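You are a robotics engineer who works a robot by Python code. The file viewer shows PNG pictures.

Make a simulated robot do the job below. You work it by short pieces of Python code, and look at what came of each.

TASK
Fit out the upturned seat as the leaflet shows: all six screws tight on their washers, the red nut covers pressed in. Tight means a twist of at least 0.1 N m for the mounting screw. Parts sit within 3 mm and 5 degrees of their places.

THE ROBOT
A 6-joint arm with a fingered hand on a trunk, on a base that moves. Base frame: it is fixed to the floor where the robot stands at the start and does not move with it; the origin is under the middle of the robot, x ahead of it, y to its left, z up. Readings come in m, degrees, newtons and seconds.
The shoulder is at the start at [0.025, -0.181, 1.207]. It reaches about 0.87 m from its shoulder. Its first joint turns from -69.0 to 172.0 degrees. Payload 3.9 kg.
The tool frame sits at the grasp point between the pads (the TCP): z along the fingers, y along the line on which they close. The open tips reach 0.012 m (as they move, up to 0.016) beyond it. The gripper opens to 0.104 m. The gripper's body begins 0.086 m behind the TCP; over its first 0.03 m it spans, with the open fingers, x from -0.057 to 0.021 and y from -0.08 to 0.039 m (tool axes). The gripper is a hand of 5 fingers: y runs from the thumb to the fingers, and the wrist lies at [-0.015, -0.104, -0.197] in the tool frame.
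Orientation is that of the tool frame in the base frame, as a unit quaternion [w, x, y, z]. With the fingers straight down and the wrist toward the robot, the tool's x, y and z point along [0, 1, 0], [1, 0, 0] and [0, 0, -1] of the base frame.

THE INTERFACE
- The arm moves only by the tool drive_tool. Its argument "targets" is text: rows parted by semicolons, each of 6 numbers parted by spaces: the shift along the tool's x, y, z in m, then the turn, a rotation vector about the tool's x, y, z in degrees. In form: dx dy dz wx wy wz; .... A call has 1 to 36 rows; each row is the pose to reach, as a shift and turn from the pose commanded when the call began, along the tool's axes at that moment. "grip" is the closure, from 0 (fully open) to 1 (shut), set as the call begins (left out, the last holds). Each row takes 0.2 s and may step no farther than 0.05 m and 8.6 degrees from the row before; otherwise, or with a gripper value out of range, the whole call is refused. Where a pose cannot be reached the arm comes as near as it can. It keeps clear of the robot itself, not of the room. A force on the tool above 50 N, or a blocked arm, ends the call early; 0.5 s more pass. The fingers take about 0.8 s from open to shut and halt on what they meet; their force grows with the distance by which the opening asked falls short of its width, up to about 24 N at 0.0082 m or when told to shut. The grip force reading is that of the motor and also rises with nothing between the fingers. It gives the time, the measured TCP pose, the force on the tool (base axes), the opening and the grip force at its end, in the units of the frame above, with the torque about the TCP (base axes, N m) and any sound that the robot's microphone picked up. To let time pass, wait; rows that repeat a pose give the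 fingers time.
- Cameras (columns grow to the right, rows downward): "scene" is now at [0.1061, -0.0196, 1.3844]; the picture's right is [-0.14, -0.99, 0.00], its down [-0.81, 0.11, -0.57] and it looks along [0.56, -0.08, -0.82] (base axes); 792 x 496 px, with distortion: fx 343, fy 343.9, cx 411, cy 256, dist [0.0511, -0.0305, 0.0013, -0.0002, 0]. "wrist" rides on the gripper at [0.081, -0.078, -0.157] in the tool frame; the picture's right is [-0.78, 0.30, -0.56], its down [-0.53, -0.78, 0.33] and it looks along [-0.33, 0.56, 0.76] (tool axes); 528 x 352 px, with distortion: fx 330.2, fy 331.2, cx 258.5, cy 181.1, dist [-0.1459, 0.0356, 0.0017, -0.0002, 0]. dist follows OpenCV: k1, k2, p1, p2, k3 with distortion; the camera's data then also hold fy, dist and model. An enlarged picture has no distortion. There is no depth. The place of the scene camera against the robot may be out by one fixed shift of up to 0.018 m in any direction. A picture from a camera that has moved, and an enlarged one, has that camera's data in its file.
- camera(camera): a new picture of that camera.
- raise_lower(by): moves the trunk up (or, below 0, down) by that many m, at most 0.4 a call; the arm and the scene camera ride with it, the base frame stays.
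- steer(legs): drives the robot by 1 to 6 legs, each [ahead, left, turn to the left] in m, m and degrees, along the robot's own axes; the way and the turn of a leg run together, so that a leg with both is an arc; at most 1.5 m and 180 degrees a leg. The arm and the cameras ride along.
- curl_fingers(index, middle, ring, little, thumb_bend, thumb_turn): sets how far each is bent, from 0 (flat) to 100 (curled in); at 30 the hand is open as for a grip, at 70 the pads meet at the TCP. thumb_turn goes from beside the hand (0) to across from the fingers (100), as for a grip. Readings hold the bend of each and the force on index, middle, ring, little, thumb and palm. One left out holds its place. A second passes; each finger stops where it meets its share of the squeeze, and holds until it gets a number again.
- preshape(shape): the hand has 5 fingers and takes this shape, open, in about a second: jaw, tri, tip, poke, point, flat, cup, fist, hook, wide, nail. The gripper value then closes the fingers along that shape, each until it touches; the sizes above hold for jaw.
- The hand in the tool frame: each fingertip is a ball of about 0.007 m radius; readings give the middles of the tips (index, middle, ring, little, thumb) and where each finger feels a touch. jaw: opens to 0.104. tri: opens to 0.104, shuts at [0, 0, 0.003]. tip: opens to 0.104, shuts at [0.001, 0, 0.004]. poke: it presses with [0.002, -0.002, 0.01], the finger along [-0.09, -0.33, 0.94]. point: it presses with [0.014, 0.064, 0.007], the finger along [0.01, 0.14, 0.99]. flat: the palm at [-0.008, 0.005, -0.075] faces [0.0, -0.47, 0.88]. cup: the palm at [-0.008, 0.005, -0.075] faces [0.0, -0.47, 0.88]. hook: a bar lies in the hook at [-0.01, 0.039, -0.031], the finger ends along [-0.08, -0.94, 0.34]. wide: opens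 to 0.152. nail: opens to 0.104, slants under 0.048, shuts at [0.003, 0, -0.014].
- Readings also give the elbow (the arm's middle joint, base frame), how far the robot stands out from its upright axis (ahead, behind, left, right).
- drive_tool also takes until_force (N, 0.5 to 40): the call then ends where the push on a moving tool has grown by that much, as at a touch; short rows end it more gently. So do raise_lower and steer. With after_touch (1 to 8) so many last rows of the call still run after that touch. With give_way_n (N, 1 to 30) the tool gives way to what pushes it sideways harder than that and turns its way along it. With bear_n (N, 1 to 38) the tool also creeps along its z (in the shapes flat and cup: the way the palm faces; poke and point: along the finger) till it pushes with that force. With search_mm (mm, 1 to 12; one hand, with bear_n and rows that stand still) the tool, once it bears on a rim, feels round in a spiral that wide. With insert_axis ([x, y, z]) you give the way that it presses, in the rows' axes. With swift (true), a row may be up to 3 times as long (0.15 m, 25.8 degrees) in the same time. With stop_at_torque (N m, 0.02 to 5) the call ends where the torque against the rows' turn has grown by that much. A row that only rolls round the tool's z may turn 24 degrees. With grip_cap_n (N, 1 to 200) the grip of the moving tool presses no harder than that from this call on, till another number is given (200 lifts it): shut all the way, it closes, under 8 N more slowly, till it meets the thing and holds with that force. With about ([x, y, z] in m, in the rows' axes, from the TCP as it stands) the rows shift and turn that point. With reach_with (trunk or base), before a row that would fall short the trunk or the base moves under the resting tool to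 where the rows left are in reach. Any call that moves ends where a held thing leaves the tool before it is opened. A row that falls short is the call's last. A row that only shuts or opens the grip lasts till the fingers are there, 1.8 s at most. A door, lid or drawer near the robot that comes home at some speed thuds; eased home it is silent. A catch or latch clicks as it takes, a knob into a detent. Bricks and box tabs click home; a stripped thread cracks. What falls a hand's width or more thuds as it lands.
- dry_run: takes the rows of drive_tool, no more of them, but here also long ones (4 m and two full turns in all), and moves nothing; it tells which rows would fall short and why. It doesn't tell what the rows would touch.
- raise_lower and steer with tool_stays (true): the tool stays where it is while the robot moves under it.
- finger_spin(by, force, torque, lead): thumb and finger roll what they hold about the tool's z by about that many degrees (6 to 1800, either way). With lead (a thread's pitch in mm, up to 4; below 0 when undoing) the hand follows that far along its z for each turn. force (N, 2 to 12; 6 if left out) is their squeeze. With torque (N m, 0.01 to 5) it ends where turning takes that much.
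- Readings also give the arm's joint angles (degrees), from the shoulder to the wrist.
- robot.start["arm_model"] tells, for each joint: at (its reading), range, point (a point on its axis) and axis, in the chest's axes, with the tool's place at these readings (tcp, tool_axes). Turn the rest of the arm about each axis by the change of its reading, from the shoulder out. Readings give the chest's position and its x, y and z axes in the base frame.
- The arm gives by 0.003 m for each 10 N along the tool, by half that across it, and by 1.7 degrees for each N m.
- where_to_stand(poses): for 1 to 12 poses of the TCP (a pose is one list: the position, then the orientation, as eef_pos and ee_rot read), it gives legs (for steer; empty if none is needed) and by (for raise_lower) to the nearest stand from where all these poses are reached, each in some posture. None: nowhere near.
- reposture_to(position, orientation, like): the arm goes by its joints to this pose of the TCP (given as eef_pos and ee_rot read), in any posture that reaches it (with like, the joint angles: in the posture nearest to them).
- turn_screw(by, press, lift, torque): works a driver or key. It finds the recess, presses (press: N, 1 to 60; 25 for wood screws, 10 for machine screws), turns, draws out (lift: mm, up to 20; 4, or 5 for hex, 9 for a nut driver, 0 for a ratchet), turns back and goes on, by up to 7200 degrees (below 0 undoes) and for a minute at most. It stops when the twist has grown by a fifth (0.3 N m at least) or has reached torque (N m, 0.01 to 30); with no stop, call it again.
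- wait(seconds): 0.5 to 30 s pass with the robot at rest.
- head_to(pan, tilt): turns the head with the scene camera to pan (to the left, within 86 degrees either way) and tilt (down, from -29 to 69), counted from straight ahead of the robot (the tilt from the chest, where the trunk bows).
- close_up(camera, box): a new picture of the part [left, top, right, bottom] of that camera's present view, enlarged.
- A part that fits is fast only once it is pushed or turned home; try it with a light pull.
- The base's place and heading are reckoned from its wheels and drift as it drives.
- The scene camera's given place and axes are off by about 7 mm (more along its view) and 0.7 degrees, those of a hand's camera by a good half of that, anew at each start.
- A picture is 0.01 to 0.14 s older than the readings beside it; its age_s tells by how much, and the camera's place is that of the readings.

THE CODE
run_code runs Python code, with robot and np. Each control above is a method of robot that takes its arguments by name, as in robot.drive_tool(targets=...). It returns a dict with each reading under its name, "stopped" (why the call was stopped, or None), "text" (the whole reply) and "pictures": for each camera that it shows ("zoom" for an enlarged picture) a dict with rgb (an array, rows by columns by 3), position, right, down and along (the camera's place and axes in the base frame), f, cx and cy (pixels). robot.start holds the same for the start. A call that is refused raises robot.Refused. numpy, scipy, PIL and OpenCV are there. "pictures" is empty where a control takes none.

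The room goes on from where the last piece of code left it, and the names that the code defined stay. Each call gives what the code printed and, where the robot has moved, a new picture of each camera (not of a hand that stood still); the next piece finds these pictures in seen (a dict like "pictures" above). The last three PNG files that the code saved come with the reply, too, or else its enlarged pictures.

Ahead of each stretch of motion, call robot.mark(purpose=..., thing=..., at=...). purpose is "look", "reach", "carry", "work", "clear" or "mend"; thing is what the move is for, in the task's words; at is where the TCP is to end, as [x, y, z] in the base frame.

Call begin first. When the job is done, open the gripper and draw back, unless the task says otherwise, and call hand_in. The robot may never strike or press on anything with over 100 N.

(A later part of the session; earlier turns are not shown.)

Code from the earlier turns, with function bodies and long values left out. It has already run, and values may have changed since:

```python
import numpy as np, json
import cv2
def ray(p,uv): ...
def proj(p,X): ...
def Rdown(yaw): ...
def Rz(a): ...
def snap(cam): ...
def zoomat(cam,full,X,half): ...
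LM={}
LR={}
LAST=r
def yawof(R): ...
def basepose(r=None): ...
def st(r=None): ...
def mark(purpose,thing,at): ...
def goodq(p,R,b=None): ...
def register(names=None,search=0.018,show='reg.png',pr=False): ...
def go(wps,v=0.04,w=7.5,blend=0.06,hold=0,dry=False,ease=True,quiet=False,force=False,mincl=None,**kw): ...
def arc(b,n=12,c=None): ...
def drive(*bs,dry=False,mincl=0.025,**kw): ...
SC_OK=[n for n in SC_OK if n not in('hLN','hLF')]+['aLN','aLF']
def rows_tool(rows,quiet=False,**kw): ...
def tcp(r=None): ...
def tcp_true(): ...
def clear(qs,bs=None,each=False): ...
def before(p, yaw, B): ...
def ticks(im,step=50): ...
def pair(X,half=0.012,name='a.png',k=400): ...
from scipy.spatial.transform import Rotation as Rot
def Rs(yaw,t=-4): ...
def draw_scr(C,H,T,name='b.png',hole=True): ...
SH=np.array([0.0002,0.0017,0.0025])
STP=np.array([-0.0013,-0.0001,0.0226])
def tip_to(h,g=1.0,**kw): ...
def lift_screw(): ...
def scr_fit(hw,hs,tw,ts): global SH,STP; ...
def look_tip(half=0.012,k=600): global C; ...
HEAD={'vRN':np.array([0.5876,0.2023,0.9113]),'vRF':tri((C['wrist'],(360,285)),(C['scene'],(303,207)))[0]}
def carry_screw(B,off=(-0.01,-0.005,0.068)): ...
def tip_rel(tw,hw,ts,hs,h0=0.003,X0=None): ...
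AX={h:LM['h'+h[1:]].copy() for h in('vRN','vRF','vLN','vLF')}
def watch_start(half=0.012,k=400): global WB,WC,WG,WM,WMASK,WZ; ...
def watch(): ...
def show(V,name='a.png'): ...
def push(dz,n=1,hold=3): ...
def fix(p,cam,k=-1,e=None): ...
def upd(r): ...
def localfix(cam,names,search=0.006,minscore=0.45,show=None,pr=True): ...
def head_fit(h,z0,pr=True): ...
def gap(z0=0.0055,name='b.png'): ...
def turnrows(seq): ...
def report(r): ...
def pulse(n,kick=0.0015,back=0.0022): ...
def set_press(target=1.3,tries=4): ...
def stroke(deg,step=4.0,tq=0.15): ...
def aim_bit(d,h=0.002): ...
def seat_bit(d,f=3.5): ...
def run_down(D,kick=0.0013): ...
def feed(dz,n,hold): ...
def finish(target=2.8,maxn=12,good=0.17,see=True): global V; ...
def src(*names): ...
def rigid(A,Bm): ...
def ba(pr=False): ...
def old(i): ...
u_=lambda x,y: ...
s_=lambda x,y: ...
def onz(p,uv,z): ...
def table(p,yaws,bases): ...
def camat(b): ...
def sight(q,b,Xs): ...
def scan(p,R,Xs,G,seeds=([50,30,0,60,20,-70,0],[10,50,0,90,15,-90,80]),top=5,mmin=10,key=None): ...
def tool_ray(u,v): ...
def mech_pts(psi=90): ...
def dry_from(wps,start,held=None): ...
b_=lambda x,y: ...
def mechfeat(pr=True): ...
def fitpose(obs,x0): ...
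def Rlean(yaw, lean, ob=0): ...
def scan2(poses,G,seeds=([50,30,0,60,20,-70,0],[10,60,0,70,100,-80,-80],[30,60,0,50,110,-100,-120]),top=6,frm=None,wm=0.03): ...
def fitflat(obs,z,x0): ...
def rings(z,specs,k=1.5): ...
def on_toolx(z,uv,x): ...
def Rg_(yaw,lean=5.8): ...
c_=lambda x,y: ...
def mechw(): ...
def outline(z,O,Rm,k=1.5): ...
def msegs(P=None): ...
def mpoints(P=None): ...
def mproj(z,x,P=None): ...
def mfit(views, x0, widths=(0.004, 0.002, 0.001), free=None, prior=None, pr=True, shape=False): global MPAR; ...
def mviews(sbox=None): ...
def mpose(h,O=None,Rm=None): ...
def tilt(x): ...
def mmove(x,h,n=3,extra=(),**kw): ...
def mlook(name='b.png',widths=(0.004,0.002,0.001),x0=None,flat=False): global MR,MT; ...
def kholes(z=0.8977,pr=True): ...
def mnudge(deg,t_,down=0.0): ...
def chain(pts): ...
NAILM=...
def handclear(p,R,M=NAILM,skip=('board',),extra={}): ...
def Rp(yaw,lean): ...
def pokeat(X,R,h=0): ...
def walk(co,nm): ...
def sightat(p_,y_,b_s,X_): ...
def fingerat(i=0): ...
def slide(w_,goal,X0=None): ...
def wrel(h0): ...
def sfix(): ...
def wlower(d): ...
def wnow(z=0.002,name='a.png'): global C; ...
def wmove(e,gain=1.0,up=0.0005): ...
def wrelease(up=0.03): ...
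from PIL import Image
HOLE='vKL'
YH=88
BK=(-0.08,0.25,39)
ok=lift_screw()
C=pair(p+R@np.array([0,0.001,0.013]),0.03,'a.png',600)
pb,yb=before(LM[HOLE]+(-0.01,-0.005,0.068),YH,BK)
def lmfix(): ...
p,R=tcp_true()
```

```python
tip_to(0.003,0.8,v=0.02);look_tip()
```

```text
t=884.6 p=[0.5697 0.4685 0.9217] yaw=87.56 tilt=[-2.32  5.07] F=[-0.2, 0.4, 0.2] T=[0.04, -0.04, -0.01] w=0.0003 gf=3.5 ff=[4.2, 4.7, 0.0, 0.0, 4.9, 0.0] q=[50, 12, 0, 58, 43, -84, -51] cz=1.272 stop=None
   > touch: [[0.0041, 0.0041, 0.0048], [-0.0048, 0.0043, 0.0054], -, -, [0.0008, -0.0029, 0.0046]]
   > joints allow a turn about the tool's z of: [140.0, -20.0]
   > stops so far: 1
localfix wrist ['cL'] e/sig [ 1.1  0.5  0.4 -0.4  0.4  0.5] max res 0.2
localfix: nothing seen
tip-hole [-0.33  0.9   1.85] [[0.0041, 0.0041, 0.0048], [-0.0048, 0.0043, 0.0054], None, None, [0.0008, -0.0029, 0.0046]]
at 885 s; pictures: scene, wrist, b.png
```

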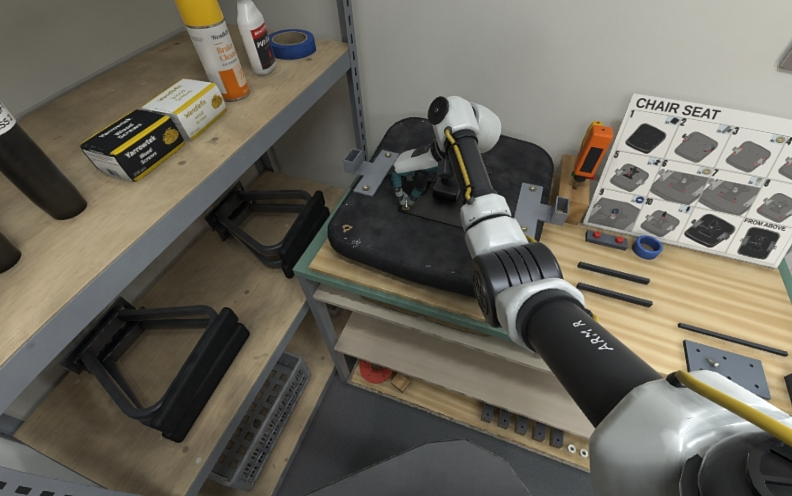

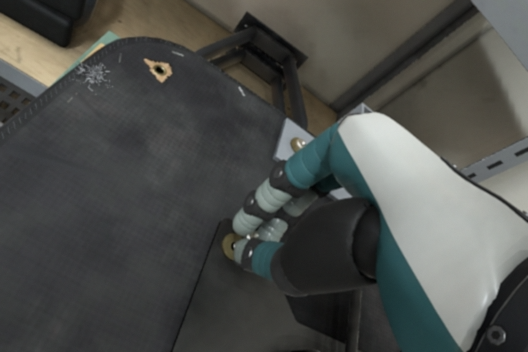

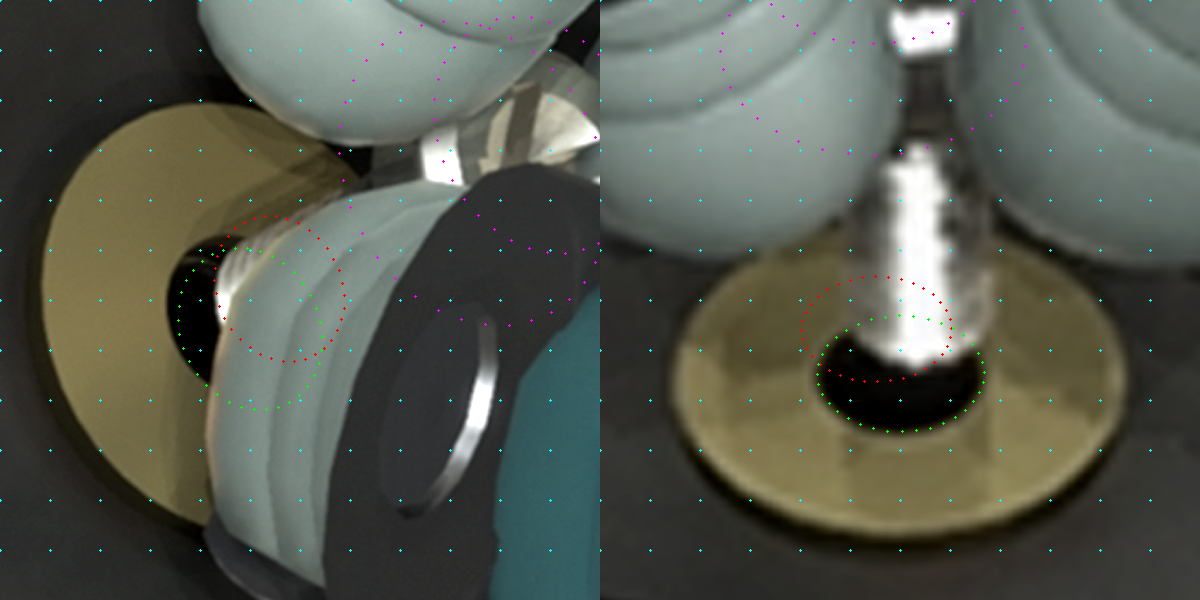

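```python
d=tip_rel((280,299),(238,317),(319,318),(299,375),0.003)
```

```text
tip-hole [-0.02 -0.59  3.47] [-0.5  1.1 -1.1 -0.5  0.7]
at 885 s; pictures: none, as the robot has not moved
```

```python
p,R=tcp();dep=d[2]+0.0088
rows=[(0.0002,0.0006,0.0012),(0.0002,0.0007,0.003),(0.0003,0.0007,0.0046),(0.0008,0.0008,0.0058),(0.0010,0.0009,0.008),(0.0010,0.0009,0.0102),(0.0010,0.0009,dep)]
r=rows_tool([R.T@np.array([a,b,-c]) for a,b,c in rows],until_force=2.0);look_tip();print((tcp()[0]-p)*1000)
```

```text
t=886.5 p=[0.5726 0.4707 0.9173] yaw=87.55 tilt=[-2.26  5.1 ] F=[-0.1, -0.5, -0.6] T=[-0.01, 0.0, -0.01] w=0.0003 gf=4.1 ff=[0.1, 0.1, 0.1, 0.1, 0.0, 0.1] q=[51, 12, 0, 56, 43, -82, -52] cz=1.272 stop=stopped in row 7: the force on the tool changed by as much as was asked; the commanded pose now lies on the row's line, as far along as the tool got
   > joints allow a turn about the tool's z of: [140.0, -10.0]
   > stops so far: 1
   > stopped in row 7: the force on the tool changed by as much as was asked; the commanded pose now lies on the row's line, as far along as the tool got
localfix wrist ['cL'] e/sig [-0.8  0.6  0.9 -0.7 -0.4 -0.3] max res 0.3
localfix: nothing seen
tip-hole [ 2.24  1.9  -3.57] None
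[ 2.918   2.2351 -4.4622]
at 886 s; pictures: scene, wrist, b.png
```

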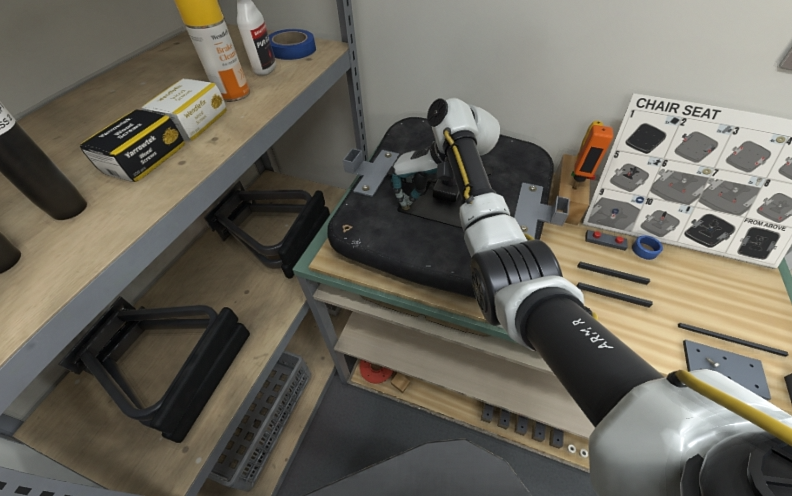

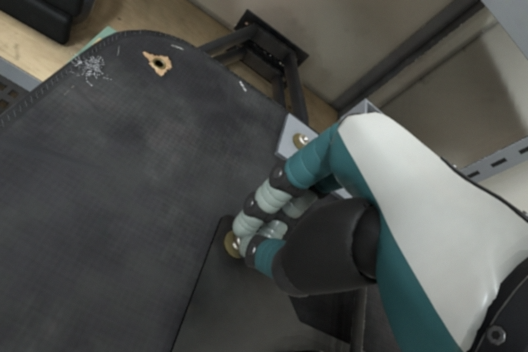

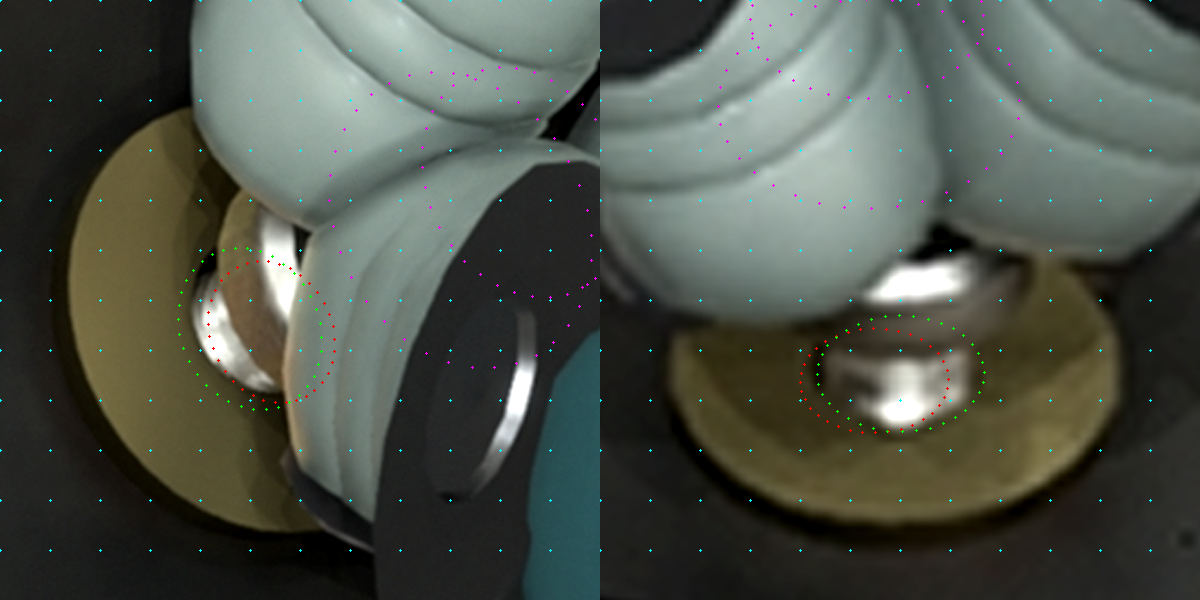

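```python
mark('clear','screw',LM[HOLE]+[0,0,0.04])
p,R=tcp();rows_tool([R.T@np.array([0,0,z_]) for z_ in(0.002,0.006,0.012,0.02)],grip=0.78)
lmfix();C=pair(LM[HOLE]+[0,0,0.004],0.014,'b.png',600)
```

```text
t=887.7 p=[0.5712 0.4717 0.9363] yaw=87.57 tilt=[-2.17  5.13] F=[-0.8, -0.1, 0.3] T=[-0.03, -0.02, 0.04] w=0.0219 gf=0.0 ff=[0.1, 0.0, 0.1, 0.0, 0.0, 0.1] q=[51, 12, 0, 59, 43, -85, -50] cz=1.272 stop=None
   > joints allow a turn about the tool's z of: [140.0, -20.0]
   > stops so far: 1
localfix wrist ['cL'] e/sig [-1.4  0.7  0.9 -0.7 -0.6 -0.5] max res 0.3
localfix: nothing seen
at 888 s; pictures: scene, wrist, b.png
```

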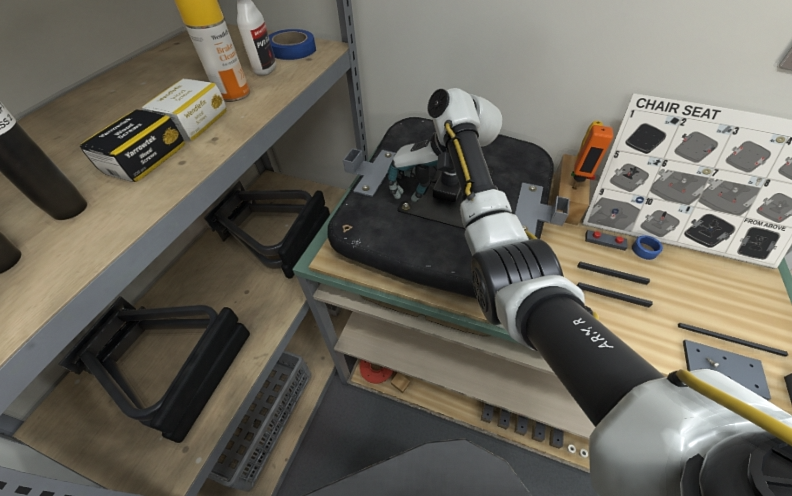

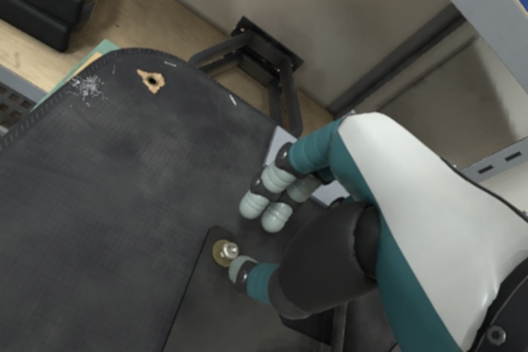

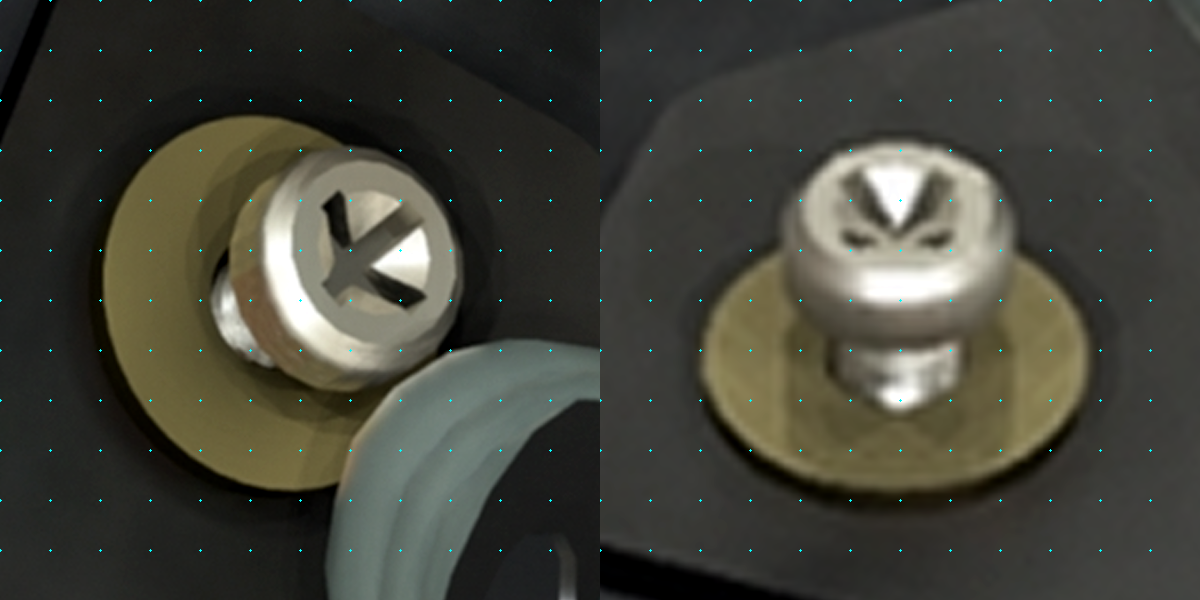

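```python
d=tip_rel((374,251),(268,303),(297,202),(296,357),0.0095)
print(HEAD)
HEAD['vKL']=np.r_[AX['vKL'][:2],0.8992]+[0,0,d[2]];print(HEAD['vKL'],AX['vKL'])
SC_OK.remove('vKL')
z=zoomat('scene',snap('scene'),np.array([0.434,-0.174,0.828]),0.02);Image.fromarray(z['rgb']).save('a.png')
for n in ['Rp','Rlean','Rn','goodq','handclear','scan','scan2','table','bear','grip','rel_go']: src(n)
```

```text
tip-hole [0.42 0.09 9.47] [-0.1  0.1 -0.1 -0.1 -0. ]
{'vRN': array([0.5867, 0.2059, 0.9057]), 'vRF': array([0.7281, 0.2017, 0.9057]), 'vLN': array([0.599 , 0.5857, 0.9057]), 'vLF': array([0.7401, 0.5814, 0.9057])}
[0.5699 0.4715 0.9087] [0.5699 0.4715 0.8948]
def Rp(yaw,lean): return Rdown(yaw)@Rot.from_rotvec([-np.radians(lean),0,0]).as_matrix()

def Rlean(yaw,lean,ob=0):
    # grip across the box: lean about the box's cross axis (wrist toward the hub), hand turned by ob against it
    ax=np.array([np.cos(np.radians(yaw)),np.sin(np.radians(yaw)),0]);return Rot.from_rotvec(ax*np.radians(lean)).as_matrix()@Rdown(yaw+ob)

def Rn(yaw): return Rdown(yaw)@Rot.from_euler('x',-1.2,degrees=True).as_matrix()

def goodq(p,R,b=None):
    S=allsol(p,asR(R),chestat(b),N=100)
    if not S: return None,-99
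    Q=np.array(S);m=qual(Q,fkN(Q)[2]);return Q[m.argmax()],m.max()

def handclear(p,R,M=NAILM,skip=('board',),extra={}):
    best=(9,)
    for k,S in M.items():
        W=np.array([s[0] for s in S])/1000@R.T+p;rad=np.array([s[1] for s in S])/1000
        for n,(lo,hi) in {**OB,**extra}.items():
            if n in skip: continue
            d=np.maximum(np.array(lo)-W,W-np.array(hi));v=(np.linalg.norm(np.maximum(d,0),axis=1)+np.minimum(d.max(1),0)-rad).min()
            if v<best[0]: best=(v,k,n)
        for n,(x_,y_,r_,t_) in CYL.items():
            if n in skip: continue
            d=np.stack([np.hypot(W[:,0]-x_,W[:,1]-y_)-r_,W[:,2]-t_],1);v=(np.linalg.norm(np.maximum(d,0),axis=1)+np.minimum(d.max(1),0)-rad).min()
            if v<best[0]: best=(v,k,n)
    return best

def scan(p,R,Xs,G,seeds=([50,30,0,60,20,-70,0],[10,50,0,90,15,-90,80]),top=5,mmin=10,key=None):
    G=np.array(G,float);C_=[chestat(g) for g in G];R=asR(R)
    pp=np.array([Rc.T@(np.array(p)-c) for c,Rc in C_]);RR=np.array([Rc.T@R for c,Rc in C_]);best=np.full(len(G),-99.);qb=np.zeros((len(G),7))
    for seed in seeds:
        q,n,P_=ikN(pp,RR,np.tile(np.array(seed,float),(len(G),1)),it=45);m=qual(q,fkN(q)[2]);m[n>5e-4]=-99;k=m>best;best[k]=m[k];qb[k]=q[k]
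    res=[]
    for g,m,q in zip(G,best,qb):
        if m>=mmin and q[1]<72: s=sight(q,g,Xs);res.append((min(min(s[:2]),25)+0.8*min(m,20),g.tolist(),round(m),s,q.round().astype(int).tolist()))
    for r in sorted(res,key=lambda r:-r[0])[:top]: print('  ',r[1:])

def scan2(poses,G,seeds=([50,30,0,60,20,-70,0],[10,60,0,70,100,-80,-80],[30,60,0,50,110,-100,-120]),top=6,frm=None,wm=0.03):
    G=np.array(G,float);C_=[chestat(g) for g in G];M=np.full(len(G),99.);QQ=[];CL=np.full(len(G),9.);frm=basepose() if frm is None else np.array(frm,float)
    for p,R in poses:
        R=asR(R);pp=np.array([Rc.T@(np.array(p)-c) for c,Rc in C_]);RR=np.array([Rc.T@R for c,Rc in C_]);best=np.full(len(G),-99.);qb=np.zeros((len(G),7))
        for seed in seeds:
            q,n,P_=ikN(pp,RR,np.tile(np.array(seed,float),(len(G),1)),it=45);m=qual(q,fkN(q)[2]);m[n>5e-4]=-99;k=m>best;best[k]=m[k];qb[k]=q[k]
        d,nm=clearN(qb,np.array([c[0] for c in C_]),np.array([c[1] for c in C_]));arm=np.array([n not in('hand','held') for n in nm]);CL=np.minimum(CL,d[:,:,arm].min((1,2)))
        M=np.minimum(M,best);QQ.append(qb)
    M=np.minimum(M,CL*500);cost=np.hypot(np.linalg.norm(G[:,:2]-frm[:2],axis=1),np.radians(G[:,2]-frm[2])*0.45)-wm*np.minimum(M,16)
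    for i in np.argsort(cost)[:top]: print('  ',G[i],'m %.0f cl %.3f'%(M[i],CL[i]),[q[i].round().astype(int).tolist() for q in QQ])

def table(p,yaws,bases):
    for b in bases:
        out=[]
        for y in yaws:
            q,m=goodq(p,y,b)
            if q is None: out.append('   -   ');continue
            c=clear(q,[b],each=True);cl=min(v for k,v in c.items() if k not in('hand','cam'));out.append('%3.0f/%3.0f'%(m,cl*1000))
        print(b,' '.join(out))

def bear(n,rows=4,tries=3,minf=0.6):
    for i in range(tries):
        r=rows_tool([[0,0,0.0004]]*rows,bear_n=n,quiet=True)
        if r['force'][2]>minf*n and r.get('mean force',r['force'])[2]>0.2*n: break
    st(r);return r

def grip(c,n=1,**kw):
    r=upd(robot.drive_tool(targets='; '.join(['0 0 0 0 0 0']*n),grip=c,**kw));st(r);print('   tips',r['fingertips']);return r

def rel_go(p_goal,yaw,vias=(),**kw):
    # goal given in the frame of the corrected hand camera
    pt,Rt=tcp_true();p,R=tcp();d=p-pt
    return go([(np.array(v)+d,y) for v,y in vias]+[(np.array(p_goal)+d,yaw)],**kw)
at 888 s; pictures: a.png
```

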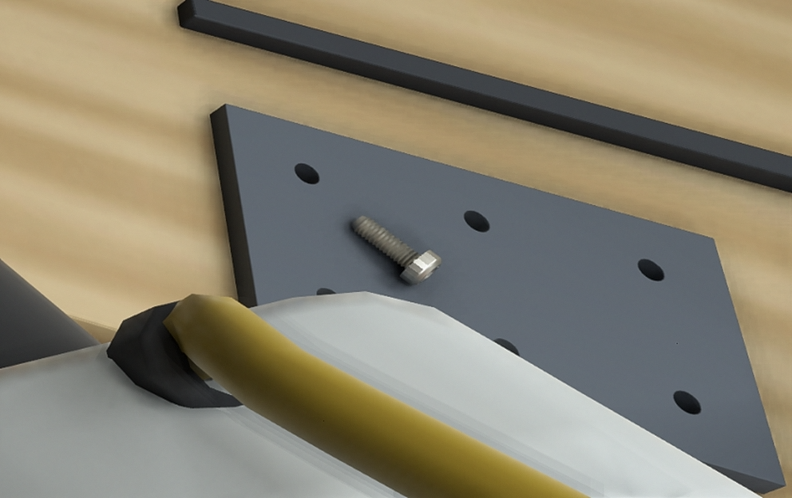

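```python
def Rr(yaw,th,lean=0): return Rdown(yaw)@Rot.from_euler('y',th,degrees=True).as_matrix()@Rot.from_euler('x',lean,degrees=True).as_matrix()
G=[(x,y,h) for x in(-0.25,-0.2,-0.14,-0.08,-0.02,0.04) for y in(-0.1,0,0.1,0.18,0.25,0.32,0.39) for h in range(-40,61,10)]
H1=np.array([0.430,-0.179,0.831])
print('pick');scan(H1,Rr(-39,44),[H1,H1+[0.008,0.01,0]],G,top=8,mmin=5,seeds=([50,30,0,60,20,-70,0],[10,50,0,90,15,-90,80],[10,60,0,70,100,-80,-80],[20,30,0,90,-60,-60,100]))
for yw in(0,30,60,90,120,150,180):
    print('insert',yw);scan(LM['vKR']+[0,0,0.022],Rr(yw,-37),[LM['vKR'],LM['vKR']+[0,0,0.01]],G,top=3,mmin=5,seeds=([50,30,0,60,20,-70,0],[10,50,0,90,15,-90,80],[10,60,0,70,100,-80,-80],[30,60,0,50,110,-100,-120]))
```

```text
pick
   ([-0.2, 0.1, 10.0], 20, [26, 35], [11, 24, 0, 81, 20, -36, 63])
   ([-0.2, 0.18, 0.0], 22, [26, 35], [25, 21, 0, 66, 35, -38, 38])
   ([-0.14, 0.1, 0.0], 23, [25, 34], [10, 14, 0, 88, 19, -42, 52])
   ([-0.14, 0.18, -10.0], 25, [29, 39], [23, 13, 0, 74, 33, -44, 33])
   ([-0.14, 0.18, 0.0], 21, [36, 46], [11, 25, 0, 82, 34, -39, 47])
   ([-0.14, 0.25, -20.0], 20, [38, 49], [40, 9, 0, 49, 43, -43, 12])
   ([-0.14, 0.25, -10.0], 23, [40, 51], [28, 20, 0, 63, 46, -43, 23])
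   ([-0.08, 0.18, -10.0], 25, [37, 48], [11, 17, 0, 88, 33, -45, 38])
insert 0
   ([-0.14, 0.25, 50.0], 27, [32, 36], [39, 15, 0, 58, -38, -87, 28])
   ([-0.14, 0.32, 40.0], 22, [39, 40], [39, 10, 0, 59, -40, -82, 22])
   ([-0.14, 0.39, 40.0], 30, [29, 33], [31, 18, 0, 70, -32, -84, 19])
insert 30
   ([-0.14, 0.1, 60.0], 28, [26, 28], [36, 16, 0, 63, -31, -74, 13])
   ([-0.08, 0.1, 60.0], 23, [30, 27], [29, 11, 0, 76, -35, -82, 12])
   ([-0.02, 0.1, 60.0], 17, [30, 27], [23, 5, 0, 86, -41, -86, 11])
insert 60
   ([-0.08, -0.1, 60.0], 14, [19, 16], [50, 2, 0, 42, -35, -53, -2])
   ([-0.02, -0.1, 60.0], 8, [20, 17], [42, -4, 0, 56, -38, -60, -3])
   ([-0.14, 0.0, 60.0], 25, [3, 1], [40, 13, 0, 60, -19, -57, -13])
insert 90
   ([-0.25, 0.32, 40.0], 21, [23, 18], [41, 36, 0, 56, 55, -58, -87])
   ([-0.25, 0.25, 40.0], 21, [22, 16], [48, 27, 0, 50, 45, -56, -86])
   ([-0.25, 0.25, 50.0], 20, [23, 16], [31, 43, 0, 64, 55, -53, -75])
insert 120
   ([-0.14, 0.0, 50.0], 25, [18, 13], [51, 18, 0, 51, 47, -65, -99])
   ([-0.14, 0.0, 60.0], 26, [18, 12], [37, 32, 0, 66, 56, -63, -89])
   ([-0.08, -0.1, 60.0], 29, [19, 12], [44, 18, 0, 62, 40, -62, -85])
insert 150
   ([-0.08, 0.39, 40.0], 20, [31, 27], [23, 55, 0, 68, 101, -95, -134])
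   ([-0.02, 0.39, 30.0], 17, [27, 24], [23, 45, 0, 83, 94, -98, -126])
   ([0.04, 0.39, 30.0], 19, [25, 22], [8, 54, 0, 100, 103, -85, -121])
insert 180
   ([0.04, 0.25, 50.0], 19, [36, 32], [9, 58, 0, 93, 109, -95, -133])
   ([0.04, 0.1, 60.0], 21, [27, 24], [18, 48, 0, 89, 98, -94, -124])
   ([-0.02, 0.18, 60.0], 19, [38, 34], [15, 59, 0, 77, 107, -96, -137])
at 888 s; pictures: none, as the robot has not moved
```

```python
def chain(pts,rs_,n=6):
    out=[]
    for a,b,ra,rb in zip(pts[:-1],pts[1:],rs_[:-1],rs_[1:]):
        for t in np.linspace(0,1,n): out.append((np.array(a,float)*(1-t)+np.array(b,float)*t,ra*(1-t)+rb*t))
    return out
TIPM=dict(NAILM);TIPM['index']=chain([(9,29,-80),(5,41,-38),(3,26,-13),(1,12.5,4)],[11,9.5,8,7]);TIPM['thumb']=chain([(2,-30,-88),(2,-40,-52),(1,-28,-18),(1,-12.5,3)],[15,13,10,7.5])
def sightM(p,R,M,o,X):
    W=np.array([s[0] for S_ in M.values() for s in S_])/1000@R.T+p;rad=np.array([s[1] for S_ in M.values() for s in S_])/1000
    v=np.array(X)-o;L=np.linalg.norm(v);v/=L;t_=np.clip((W-o)@v,0,L);return int((np.linalg.norm(W-o-t_[:,None]*v,axis=1)-rad).min()*1000)
for yw in(-60,-45,-30,-15,0):
    R_=Rr(yw,-37);p_=LM['vKR']+[0,0,0.021]-R_@[0.001,0,0.004]
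    print('insert',yw,handclear(p_-[0,0,0.006],R_,TIPM,skip=('board','seat')),[sightM(p_,R_,TIPM,camat(b)[0],LM['vKR']+[0,0,0.003]) for b in [(-0.14,0.25,40),(-0.08,0.25,40),(-0.08,0.1,40)]])
    scan(p_,R_,[LM['vKR'],LM['vKR']+[0,0,0.01]],G,top=4,mmin=5,seeds=([50,30,0,60,20,-70,0],[30,20,0,60,-40,-80,30],[10,50,0,90,15,-90,80]))
```

```text
insert -60 (np.float64(0.03614556898116281), 'palm', 'hub') [8, 7, 10]
insert -45 (np.float64(0.035285105526576516), 'palm', 'hub') [5, 5, 8]
   ([-0.08, 0.39, 40.0], 6, [2, 6], [46, 14, 0, 46, -38, -109, 53])
   ([-0.08, 0.39, 30.0], 10, [-9, -5], [57, 3, 0, 28, -45, -101, 57])
   ([-0.08, 0.32, 40.0], 9, [-18, -14], [56, 8, 0, 29, -41, -106, 61])
   ([-0.14, 0.39, 50.0], 12, [-25, -21], [51, 27, 0, 30, -30, -102, 57])
insert -30 (np.float64(0.03107362977714635), 'palm', 'hub') [2, 2, 5]
   ([-0.08, 0.39, 30.0], 14, [32, 36], [46, 2, 0, 48, -49, -97, 41])
   ([-0.02, 0.39, 30.0], 11, [54, 57], [35, -1, 0, 68, -52, -104, 35])
   ([-0.08, 0.39, 40.0], 11, [26, 31], [37, 14, 0, 61, -40, -104, 40])
   ([-0.08, 0.32, 40.0], 12, [22, 26], [45, 7, 0, 48, -45, -103, 46])
insert -15 (np.float64(0.023009620106448386), 'index', 'mechbox') [0, 0, 2]
   ([-0.14, 0.39, 40.0], 26, [30, 34], [40, 16, 0, 56, -38, -89, 31])
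   ([-0.08, 0.32, 40.0], 18, [45, 48], [37, 6, 0, 63, -46, -97, 32])
   ([-0.14, 0.32, 40.0], 21, [23, 28], [49, 9, 0, 42, -44, -88, 37])
   ([-0.08, 0.39, 40.0], 17, [37, 42], [30, 14, 0, 74, -39, -98, 28])
insert 0 (np.float64(0.01819844962992235), 'index', 'mechbox') [-1, -2, 0]
   ([-0.14, 0.25, 50.0], 26, [32, 36], [39, 14, 0, 58, -38, -87, 28])
   ([-0.14, 0.32, 40.0], 22, [38, 42], [39, 10, 0, 59, -40, -83, 22])
   ([-0.14, 0.39, 40.0], 29, [29, 33], [32, 17, 0, 70, -32, -84, 19])
   ([-0.08, 0.1, 60.0], 21, [27, 31], [45, 9, 0, 49, -44, -94, 38])
at 888 s; pictures: none, as the robot has not moved
```

```python
for yw in(-30,-22):
    R_=Rr(yw,-37);p_=LM['vKR']+[0,0,0.021]-R_@[0.001,0,0.004]
    for b in[(-0.08,0.32,33),(-0.08,0.32,37),(-0.1,0.34,35),(-0.1,0.34,39),(-0.08,0.37,33),(-0.1,0.37,36),(-0.05,0.32,33),(-0.08,0.28,40)]:
        q,m=goodq(p_,R_,b);print(yw,b,round(m),q.round().astype(int).tolist(),sight(q,b,[LM['vKR'],LM['cR'],LM['cL']]),sightM(p_,R_,TIPM,camat(b)[0],LM['vKR']+[0,0,0.003]))
R_=Rr(-39,44);p_=H1-R_@[0.001,0,0.004]
for b in[(-0.08,0.32,-20),(-0.08,0.32,-10),(-0.08,0.28,-10),(-0.08,0.25,-10),(-0.08,0.25,-5),(-0.08,0.28,-5),(-0.1,0.3,-10)]:
    q,m=goodq(p_,R_,b);print(b,round(m),q.round().astype(int).tolist(),sight(q,b,[H1,LM['o1'],LM['o4']]),sightM(p_,R_,TIPM,camat(b)[0],H1+[0.008,0.01,-0.004]),{k:v for k,v in clear(q,[b],each=True).items() if v<0.06})
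print(handclear(p_,R_,TIPM,skip=('scrplate',)))
```

```text
-30 (-0.08, 0.32, 33) 11 [52, -1, 0, 37, -50, -98, 48] [17, -2, 47] 1
-30 (-0.08, 0.32, 37) 14 [48, 3, 0, 44, -47, -101, 46] [21, 0, 51] 1
-30 (-0.1, 0.34, 35) 16 [52, 4, 0, 36, -47, -96, 47] [13, -5, 52] 0
-30 (-0.1, 0.34, 39) 16 [48, 8, 0, 43, -44, -99, 46] [16, -2, 55] 0
-30 (-0.08, 0.37, 33) 16 [45, 4, 0, 49, -48, -99, 42] [30, 13, 51] 0
-30 (-0.1, 0.37, 36) 17 [47, 8, 0, 45, -45, -98, 43] [21, 4, 55] 0
-30 (-0.05, 0.32, 33) 9 [45, -3, 0, 49, -52, -102, 44] [35, 12, 45] 0
-30 (-0.08, 0.28, 40) 14 [51, 3, 0, 38, -47, -101, 51] [11, -12, 50] 1
-22 (-0.08, 0.32, 33) 11 [46, -1, 0, 47, -51, -95, 40] [37, 17, 44] 0
-22 (-0.08, 0.32, 37) 15 [43, 3, 0, 53, -48, -98, 39] [37, 18, 47] 0
-22 (-0.1, 0.34, 35) 16 [46, 4, 0, 47, -48, -94, 39] [32, 14, 49] 0
-22 (-0.1, 0.34, 39) 18 [43, 8, 0, 53, -45, -97, 38] [31, 15, 53] 0
-22 (-0.08, 0.37, 33) 15 [41, 3, 0, 57, -48, -96, 35] [43, 30, 49] -1
-22 (-0.1, 0.37, 36) 19 [42, 7, 0, 54, -45, -95, 36] [35, 22, 53] 0
-22 (-0.05, 0.32, 33) 9 [41, -3, 0, 57, -53, -99, 37] [49, 29, 41] 0
-22 (-0.08, 0.28, 40) 15 [46, 3, 0, 48, -48, -99, 42] [30, 6, 45] 0
(-0.08, 0.32, -20) 21 [36, 20, 0, 53, 56, -48, 7] [50, 80, 63] 7 {'hand': 0.032}
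(-0.08, 0.32, -10) 20 [23, 32, 0, 65, 62, -43, 17] [51, 81, 64] 7 {'hand': 0.032}
(-0.08, 0.28, -10) 22 [18, 29, 0, 75, 54, -43, 26] [49, 78, 62] 7 {'hand': 0.032}
(-0.08, 0.25, -10) 23 [15, 26, 0, 80, 47, -43, 31] [46, 75, 60] 7 {'hand': 0.032}
(-0.08, 0.25, -5) 19 [8, 33, 0, 84, 49, -38, 38] [47, 76, 60] 7 {'hand': 0.032}
(-0.08, 0.28, -5) 19 [10, 36, 0, 79, 56, -38, 32] [49, 79, 62] 7 {'hand': 0.032}
(-0.1, 0.3, -10) 21 [25, 29, 0, 65, 57, -43, 19] [49, 79, 63] 7 {'hand': 0.032}
(np.float64(0.008000000000000014), 'index', 'board')
at 888 s; pictures: none, as the robot has not moved
```

```python
BP=(-0.10,0.32,-13);BI=(-0.10,0.34,37)
def beforeR(p,R,B):
    c=basepose();Rr_=Rz(np.radians(c[2]-B[2]));return Rr_@(np.array(p)-[B[0],B[1],0])+[c[0],c[1],0],Rr_@R
pb,Rb=beforeR([0.365,-0.125,0.965],Rr(-25,30),BP);print(pb,yawof(Rb))
p,R=tcp()
Q=go([(p+[-0.005,-0.01,0.03],R),(pb,Rb)],dry=True);print(Q.round().astype(int))
A=arc(BP,20,basepose());print(clear(np.tile(Q[-1],(len(A),1)),A))
```

```text
[0.5611 0.3413 0.965 ] 26.79195920203526
rows 11, model err 0.0002, quality 23 (end 23), clearance 0.073 hand-hub at step 5, end q [21, 35, 0, 98, 49, -72, 28]
every row is in reach
[[ 51  13   0  62  44 -87 -48]
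 [ 47  16   0  69  46 -87 -40]
 [ 44  18   0  74  48 -86 -32]
 [ 41  20   0  78  49 -85 -24]
 [ 37  23   0  82  50 -83 -15]
 [ 34  25   0  86  50 -80  -7]
 [ 31  27   0  89  51 -78   1]
 [ 28  30   0  92  50 -76  10]
 [ 24  32   0  95  50 -74  19]
 [ 22  34   0  97  49 -72  25]
 [ 21  35   0  98  49 -72  28]]
(np.float64(0.08195254920607285), 'hand-sockR at step 4')
at 888 s; pictures: scene, wrist
```

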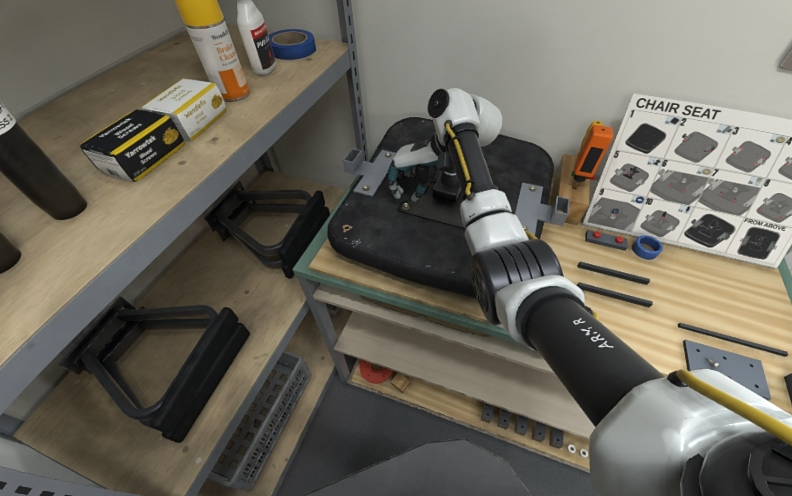

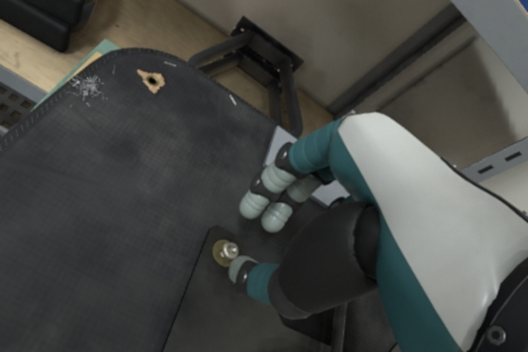

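```python
mark('reach','screw',H1)
go([(p+[-0.005,-0.01,0.03],R),(pb,Rb)])
drive(BP);register(show=None);ba(pr=False)
r=upd(robot.preshape(shape='tip'));st(r);print(r['fingertips'])
localfix('scene',['o1','o2','o3','o4','o5','o6'],0.004,0.45,show='m.png')
localfix('wrist',['o1','o2','o3','o4','o5','o6'],0.006,0.45)
C=pair(H1+[0.004,0.005,-0.002],0.016,'a.png',600)
```

```text
t=890.5 p=[0.5592 0.3397 0.9652] yaw=26.92 tilt=[-13.26  25.7 ] F=[0.2, -0.2, 0.0] T=[-0.01, -0.02, -0.01] w=0.0221 gf=0.1 ff=[0.0, 0.0, 0.0, 0.0, 0.0, 0.1] q=[21, 34, 0, 99, 48, -72, 29] cz=1.272 stop=None
   > joints allow a turn about the tool's z of: [80.0, -90.0]
   > stops so far: 1
sweep clearance 0.086 hand-sockR at step 4, base max x -0.076, tcp x max 0.560 end [ 0.363 -0.125  0.965] yaw -25 | base [ -0.105    0.3244 -15.408 ]
t=893.3 p=[ 0.3462 -0.1461  0.9648] yaw=-26.93 tilt=[12.93 25.93] F=[-0.3, 0.2, -0.1] T=[0.02, 0.0, 0.02] w=0.0221 gf=0.0 ff=[0.0, 0.1, 0.0, 0.1, 0.0, 0.0] q=[21, 34, 0, 99, 49, -72, 29] cz=1.272 stop=None
   > stops so far: 1
registered on 7/7: shift at base [-2.  -5.4] mm, turn 1.11 deg, rms 0.17 mm; out: []
t=894.2 p=[ 0.3535 -0.1423  0.9645] yaw=-25.82 tilt=[12.56 26.14] F=[-0.8, -1.7, -0.1] T=[0.02, 0.02, 0.01] w=0.0952 gf=0.1 ff=[0.1, 0.0, 0.1, 0.1, 0.0, 0.1] q=[21, 34, 0, 99, 48, -72, 29] cz=1.272 stop=None
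   > stops so far: 1
[[0.0008, 0.055, 0.0024], [-0.0089, -0.0034, -0.0438], [-0.0253, -0.0069, -0.0562], [-0.0374, -0.0087, -0.0606], [-0.0006, -0.0581, 0.0019]]
localfix scene ['o1', 'o2', 'o3', 'o4', 'o5'] e/sig [-0.2 -0.1 -0.1  0.2 -0.2 -0. ] max res 1.1
localfix wrist ['o1', 'o2', 'o4'] e/sig [ 2.9 -1.9  0.8  0.8  1.   0.2] max res 1.1
at 897 s; pictures: scene, wrist, m.png, a.png
```

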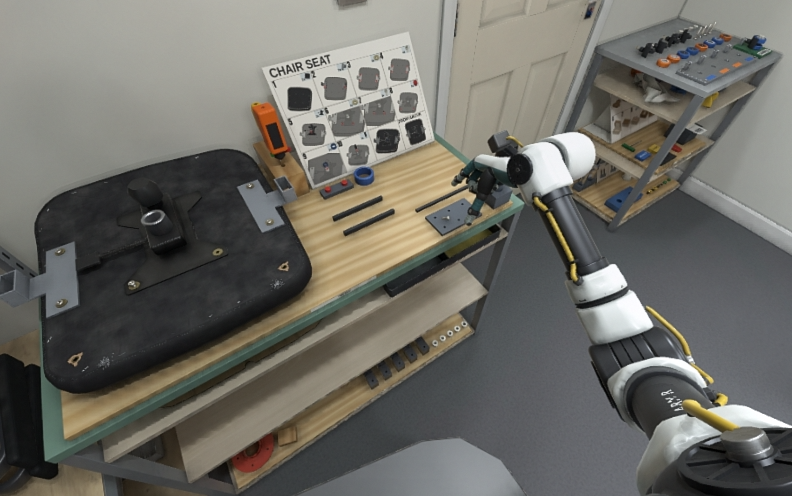

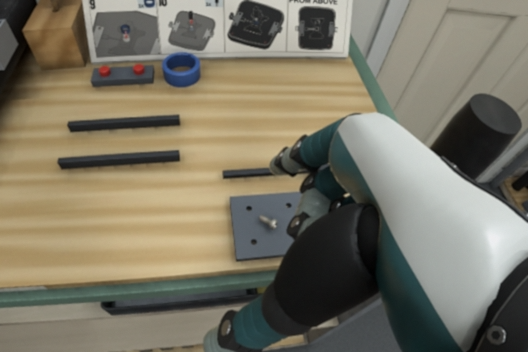

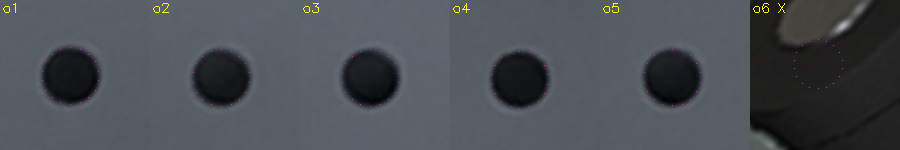

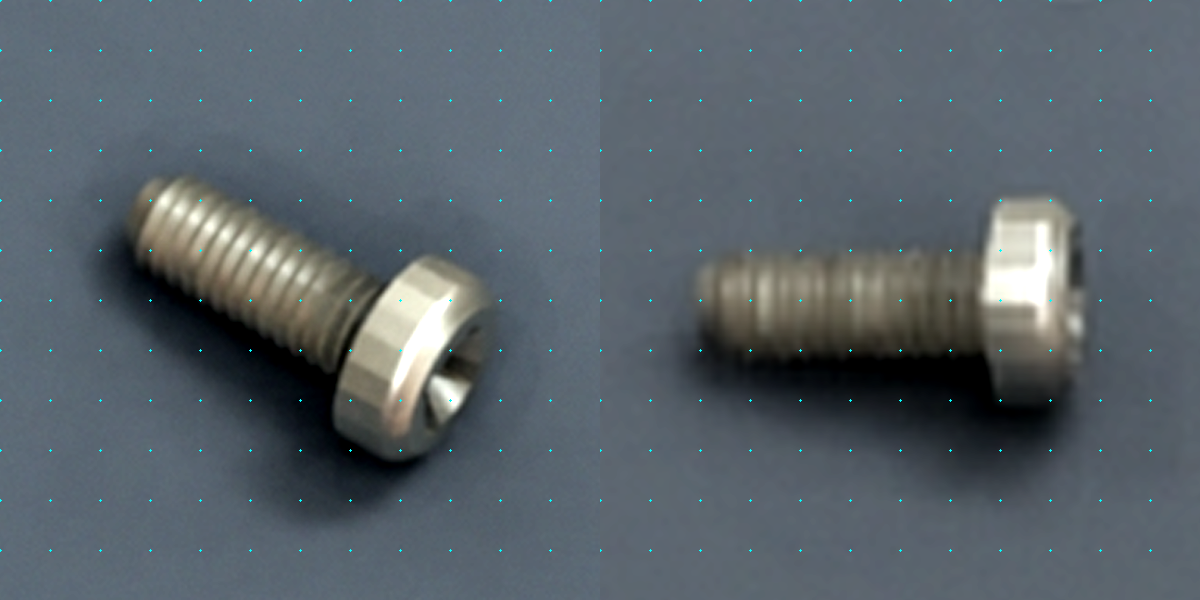

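```python
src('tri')
def tri2(uw,us):
    A=np.zeros((3,3));b=np.zeros(3)
    for c,u in((C['wrist'],uw),(C['scene'],us)):
        o,d_=ray(c,u);M=np.eye(3)-np.outer(d_,d_);A+=M;b+=M@o
    return np.linalg.solve(A,b)
Hh=tri2((453,380),(478,302));Tt=tri2((148,212),(100,302));print(Hh,Tt,np.linalg.norm(Hh-Tt))
for c,uh,ut in((C['wrist'],(453,380),(148,212)),(C['scene'],(478,302),(100,302))):
    h_,t_=onz(c,uh,0.8297),onz(c,ut,0.8266);print(h_,t_,np.linalg.norm(h_-t_),np.degrees(np.arctan2(*(t_-h_)[1::-1])))
draw_scr(C,Hh,Tt,'b.png',hole=False)
```

```text
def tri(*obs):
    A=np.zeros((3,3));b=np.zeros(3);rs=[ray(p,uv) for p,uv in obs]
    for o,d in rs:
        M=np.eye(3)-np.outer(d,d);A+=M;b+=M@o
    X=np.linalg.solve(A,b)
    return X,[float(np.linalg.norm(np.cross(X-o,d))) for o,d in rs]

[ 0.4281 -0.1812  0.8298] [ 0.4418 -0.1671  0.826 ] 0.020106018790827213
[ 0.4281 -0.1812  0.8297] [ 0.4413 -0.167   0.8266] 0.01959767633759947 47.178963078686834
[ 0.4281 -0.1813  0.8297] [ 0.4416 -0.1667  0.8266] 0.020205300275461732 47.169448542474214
at 897 s; pictures: b.png
```

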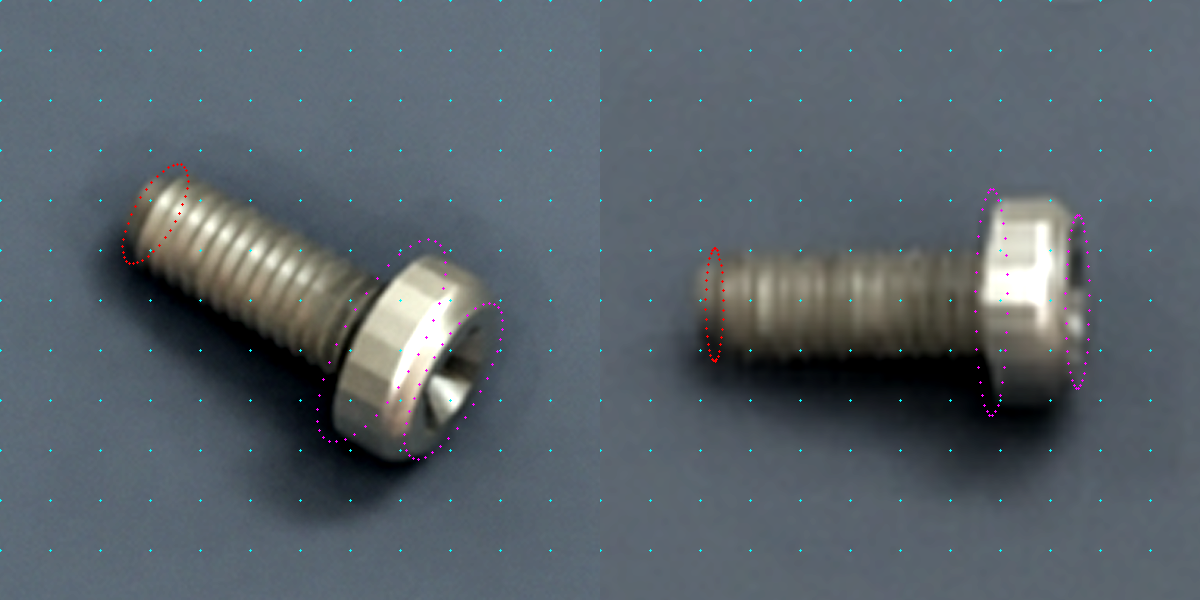

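```python
axs=(Tt-Hh)/np.linalg.norm(Tt-Hh);BAND=Hh+axs*0.0029;print(BAND)
RP=Rr(-42.8,44);MID=np.array([0.0005,0,0.0035])
goal=np.r_[BAND[:2],0.8238+0.0073+0.014]-RP@MID
pt,Rt=tcp_true();p,R=tcp();print((pt-p)*1000)
wps=[(goal+[-0.012,-0.004,0.035],RP),(goal,RP)]
Q=go(wps,dry=True)
go(wps,grip=0.77,v=0.035);print(LAST['fingertips'])
def holdfix():
    localfix('scene',['o1','o2','o3','o4','o5','o6'],0.003,0.5,pr=False)
    localfix('wrist',['o1','o2','o3','o4','o5','o6'],0.006,0.5)
holdfix()
def balls(C,name='a.png',extra=[]):
    p,R=tcp_true();out=[];F=np.array(LAST['fingertips'])
    for c in C.values():
        im=ticks(c['rgb']).copy()
        for X,r_,col in[(p+R@F[0],0.007,(255,0,255)),(p+R@F[4],0.007,(255,0,255))]+extra:
            u=proj(c,X)[0];rr=r_*c['f']/((X-c['position'])@c['along'])
            for a in np.linspace(0,2*np.pi,48,endpoint=False): cv2.circle(im,(int(round(u[0]+rr*np.cos(a))),int(round(u[1]+rr*np.sin(a)))),1,col,-1)
        out.append(im)
    Image.fromarray(np.hstack(out)).save(name)
C=pair(BAND+[0,0,0.008],0.032,'a.png',700);balls(C,extra=[(BAND,0.0005,(255,0,0))])
```

```text
[ 0.43   -0.1792  0.8292]
[1.3087 2.1299 0.305 ]
rows 6, model err 0.0000, quality 23 (end 23), clearance 0.046 hand-stand at step 5, end q [30, 23, 0, 62, 50, -44, 22]
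every row is in reach
t=900.3 p=[ 0.4284 -0.1818  0.8479] yaw=-42.84 tilt=[27.23 29.25] F=[0.4, 0.2, 0.2] T=[-0.03, -0.02, -0.01] w=0.0255 gf=0.2 ff=[0.1, 0.0, 0.0, 0.0, 0.1, 0.0] q=[29, 23, 0, 64, 48, -45, 23] cz=1.273 stop=None
   > joints allow a turn about the tool's z of: [80.0, -30.0]
   > stops so far: 1
[[0.0003, 0.0174, 0.0038], [-0.0093, -0.0038, -0.0472], [-0.0253, -0.0069, -0.0562], [-0.0367, -0.0081, -0.0622], [-0.0001, -0.0198, 0.0027]]
localfix wrist ['o1'] e/sig [ 2.2 -2.9  1.   1.2  1.6  0.7] max res 0.6
at 900 s; pictures: scene, wrist, a.png
```

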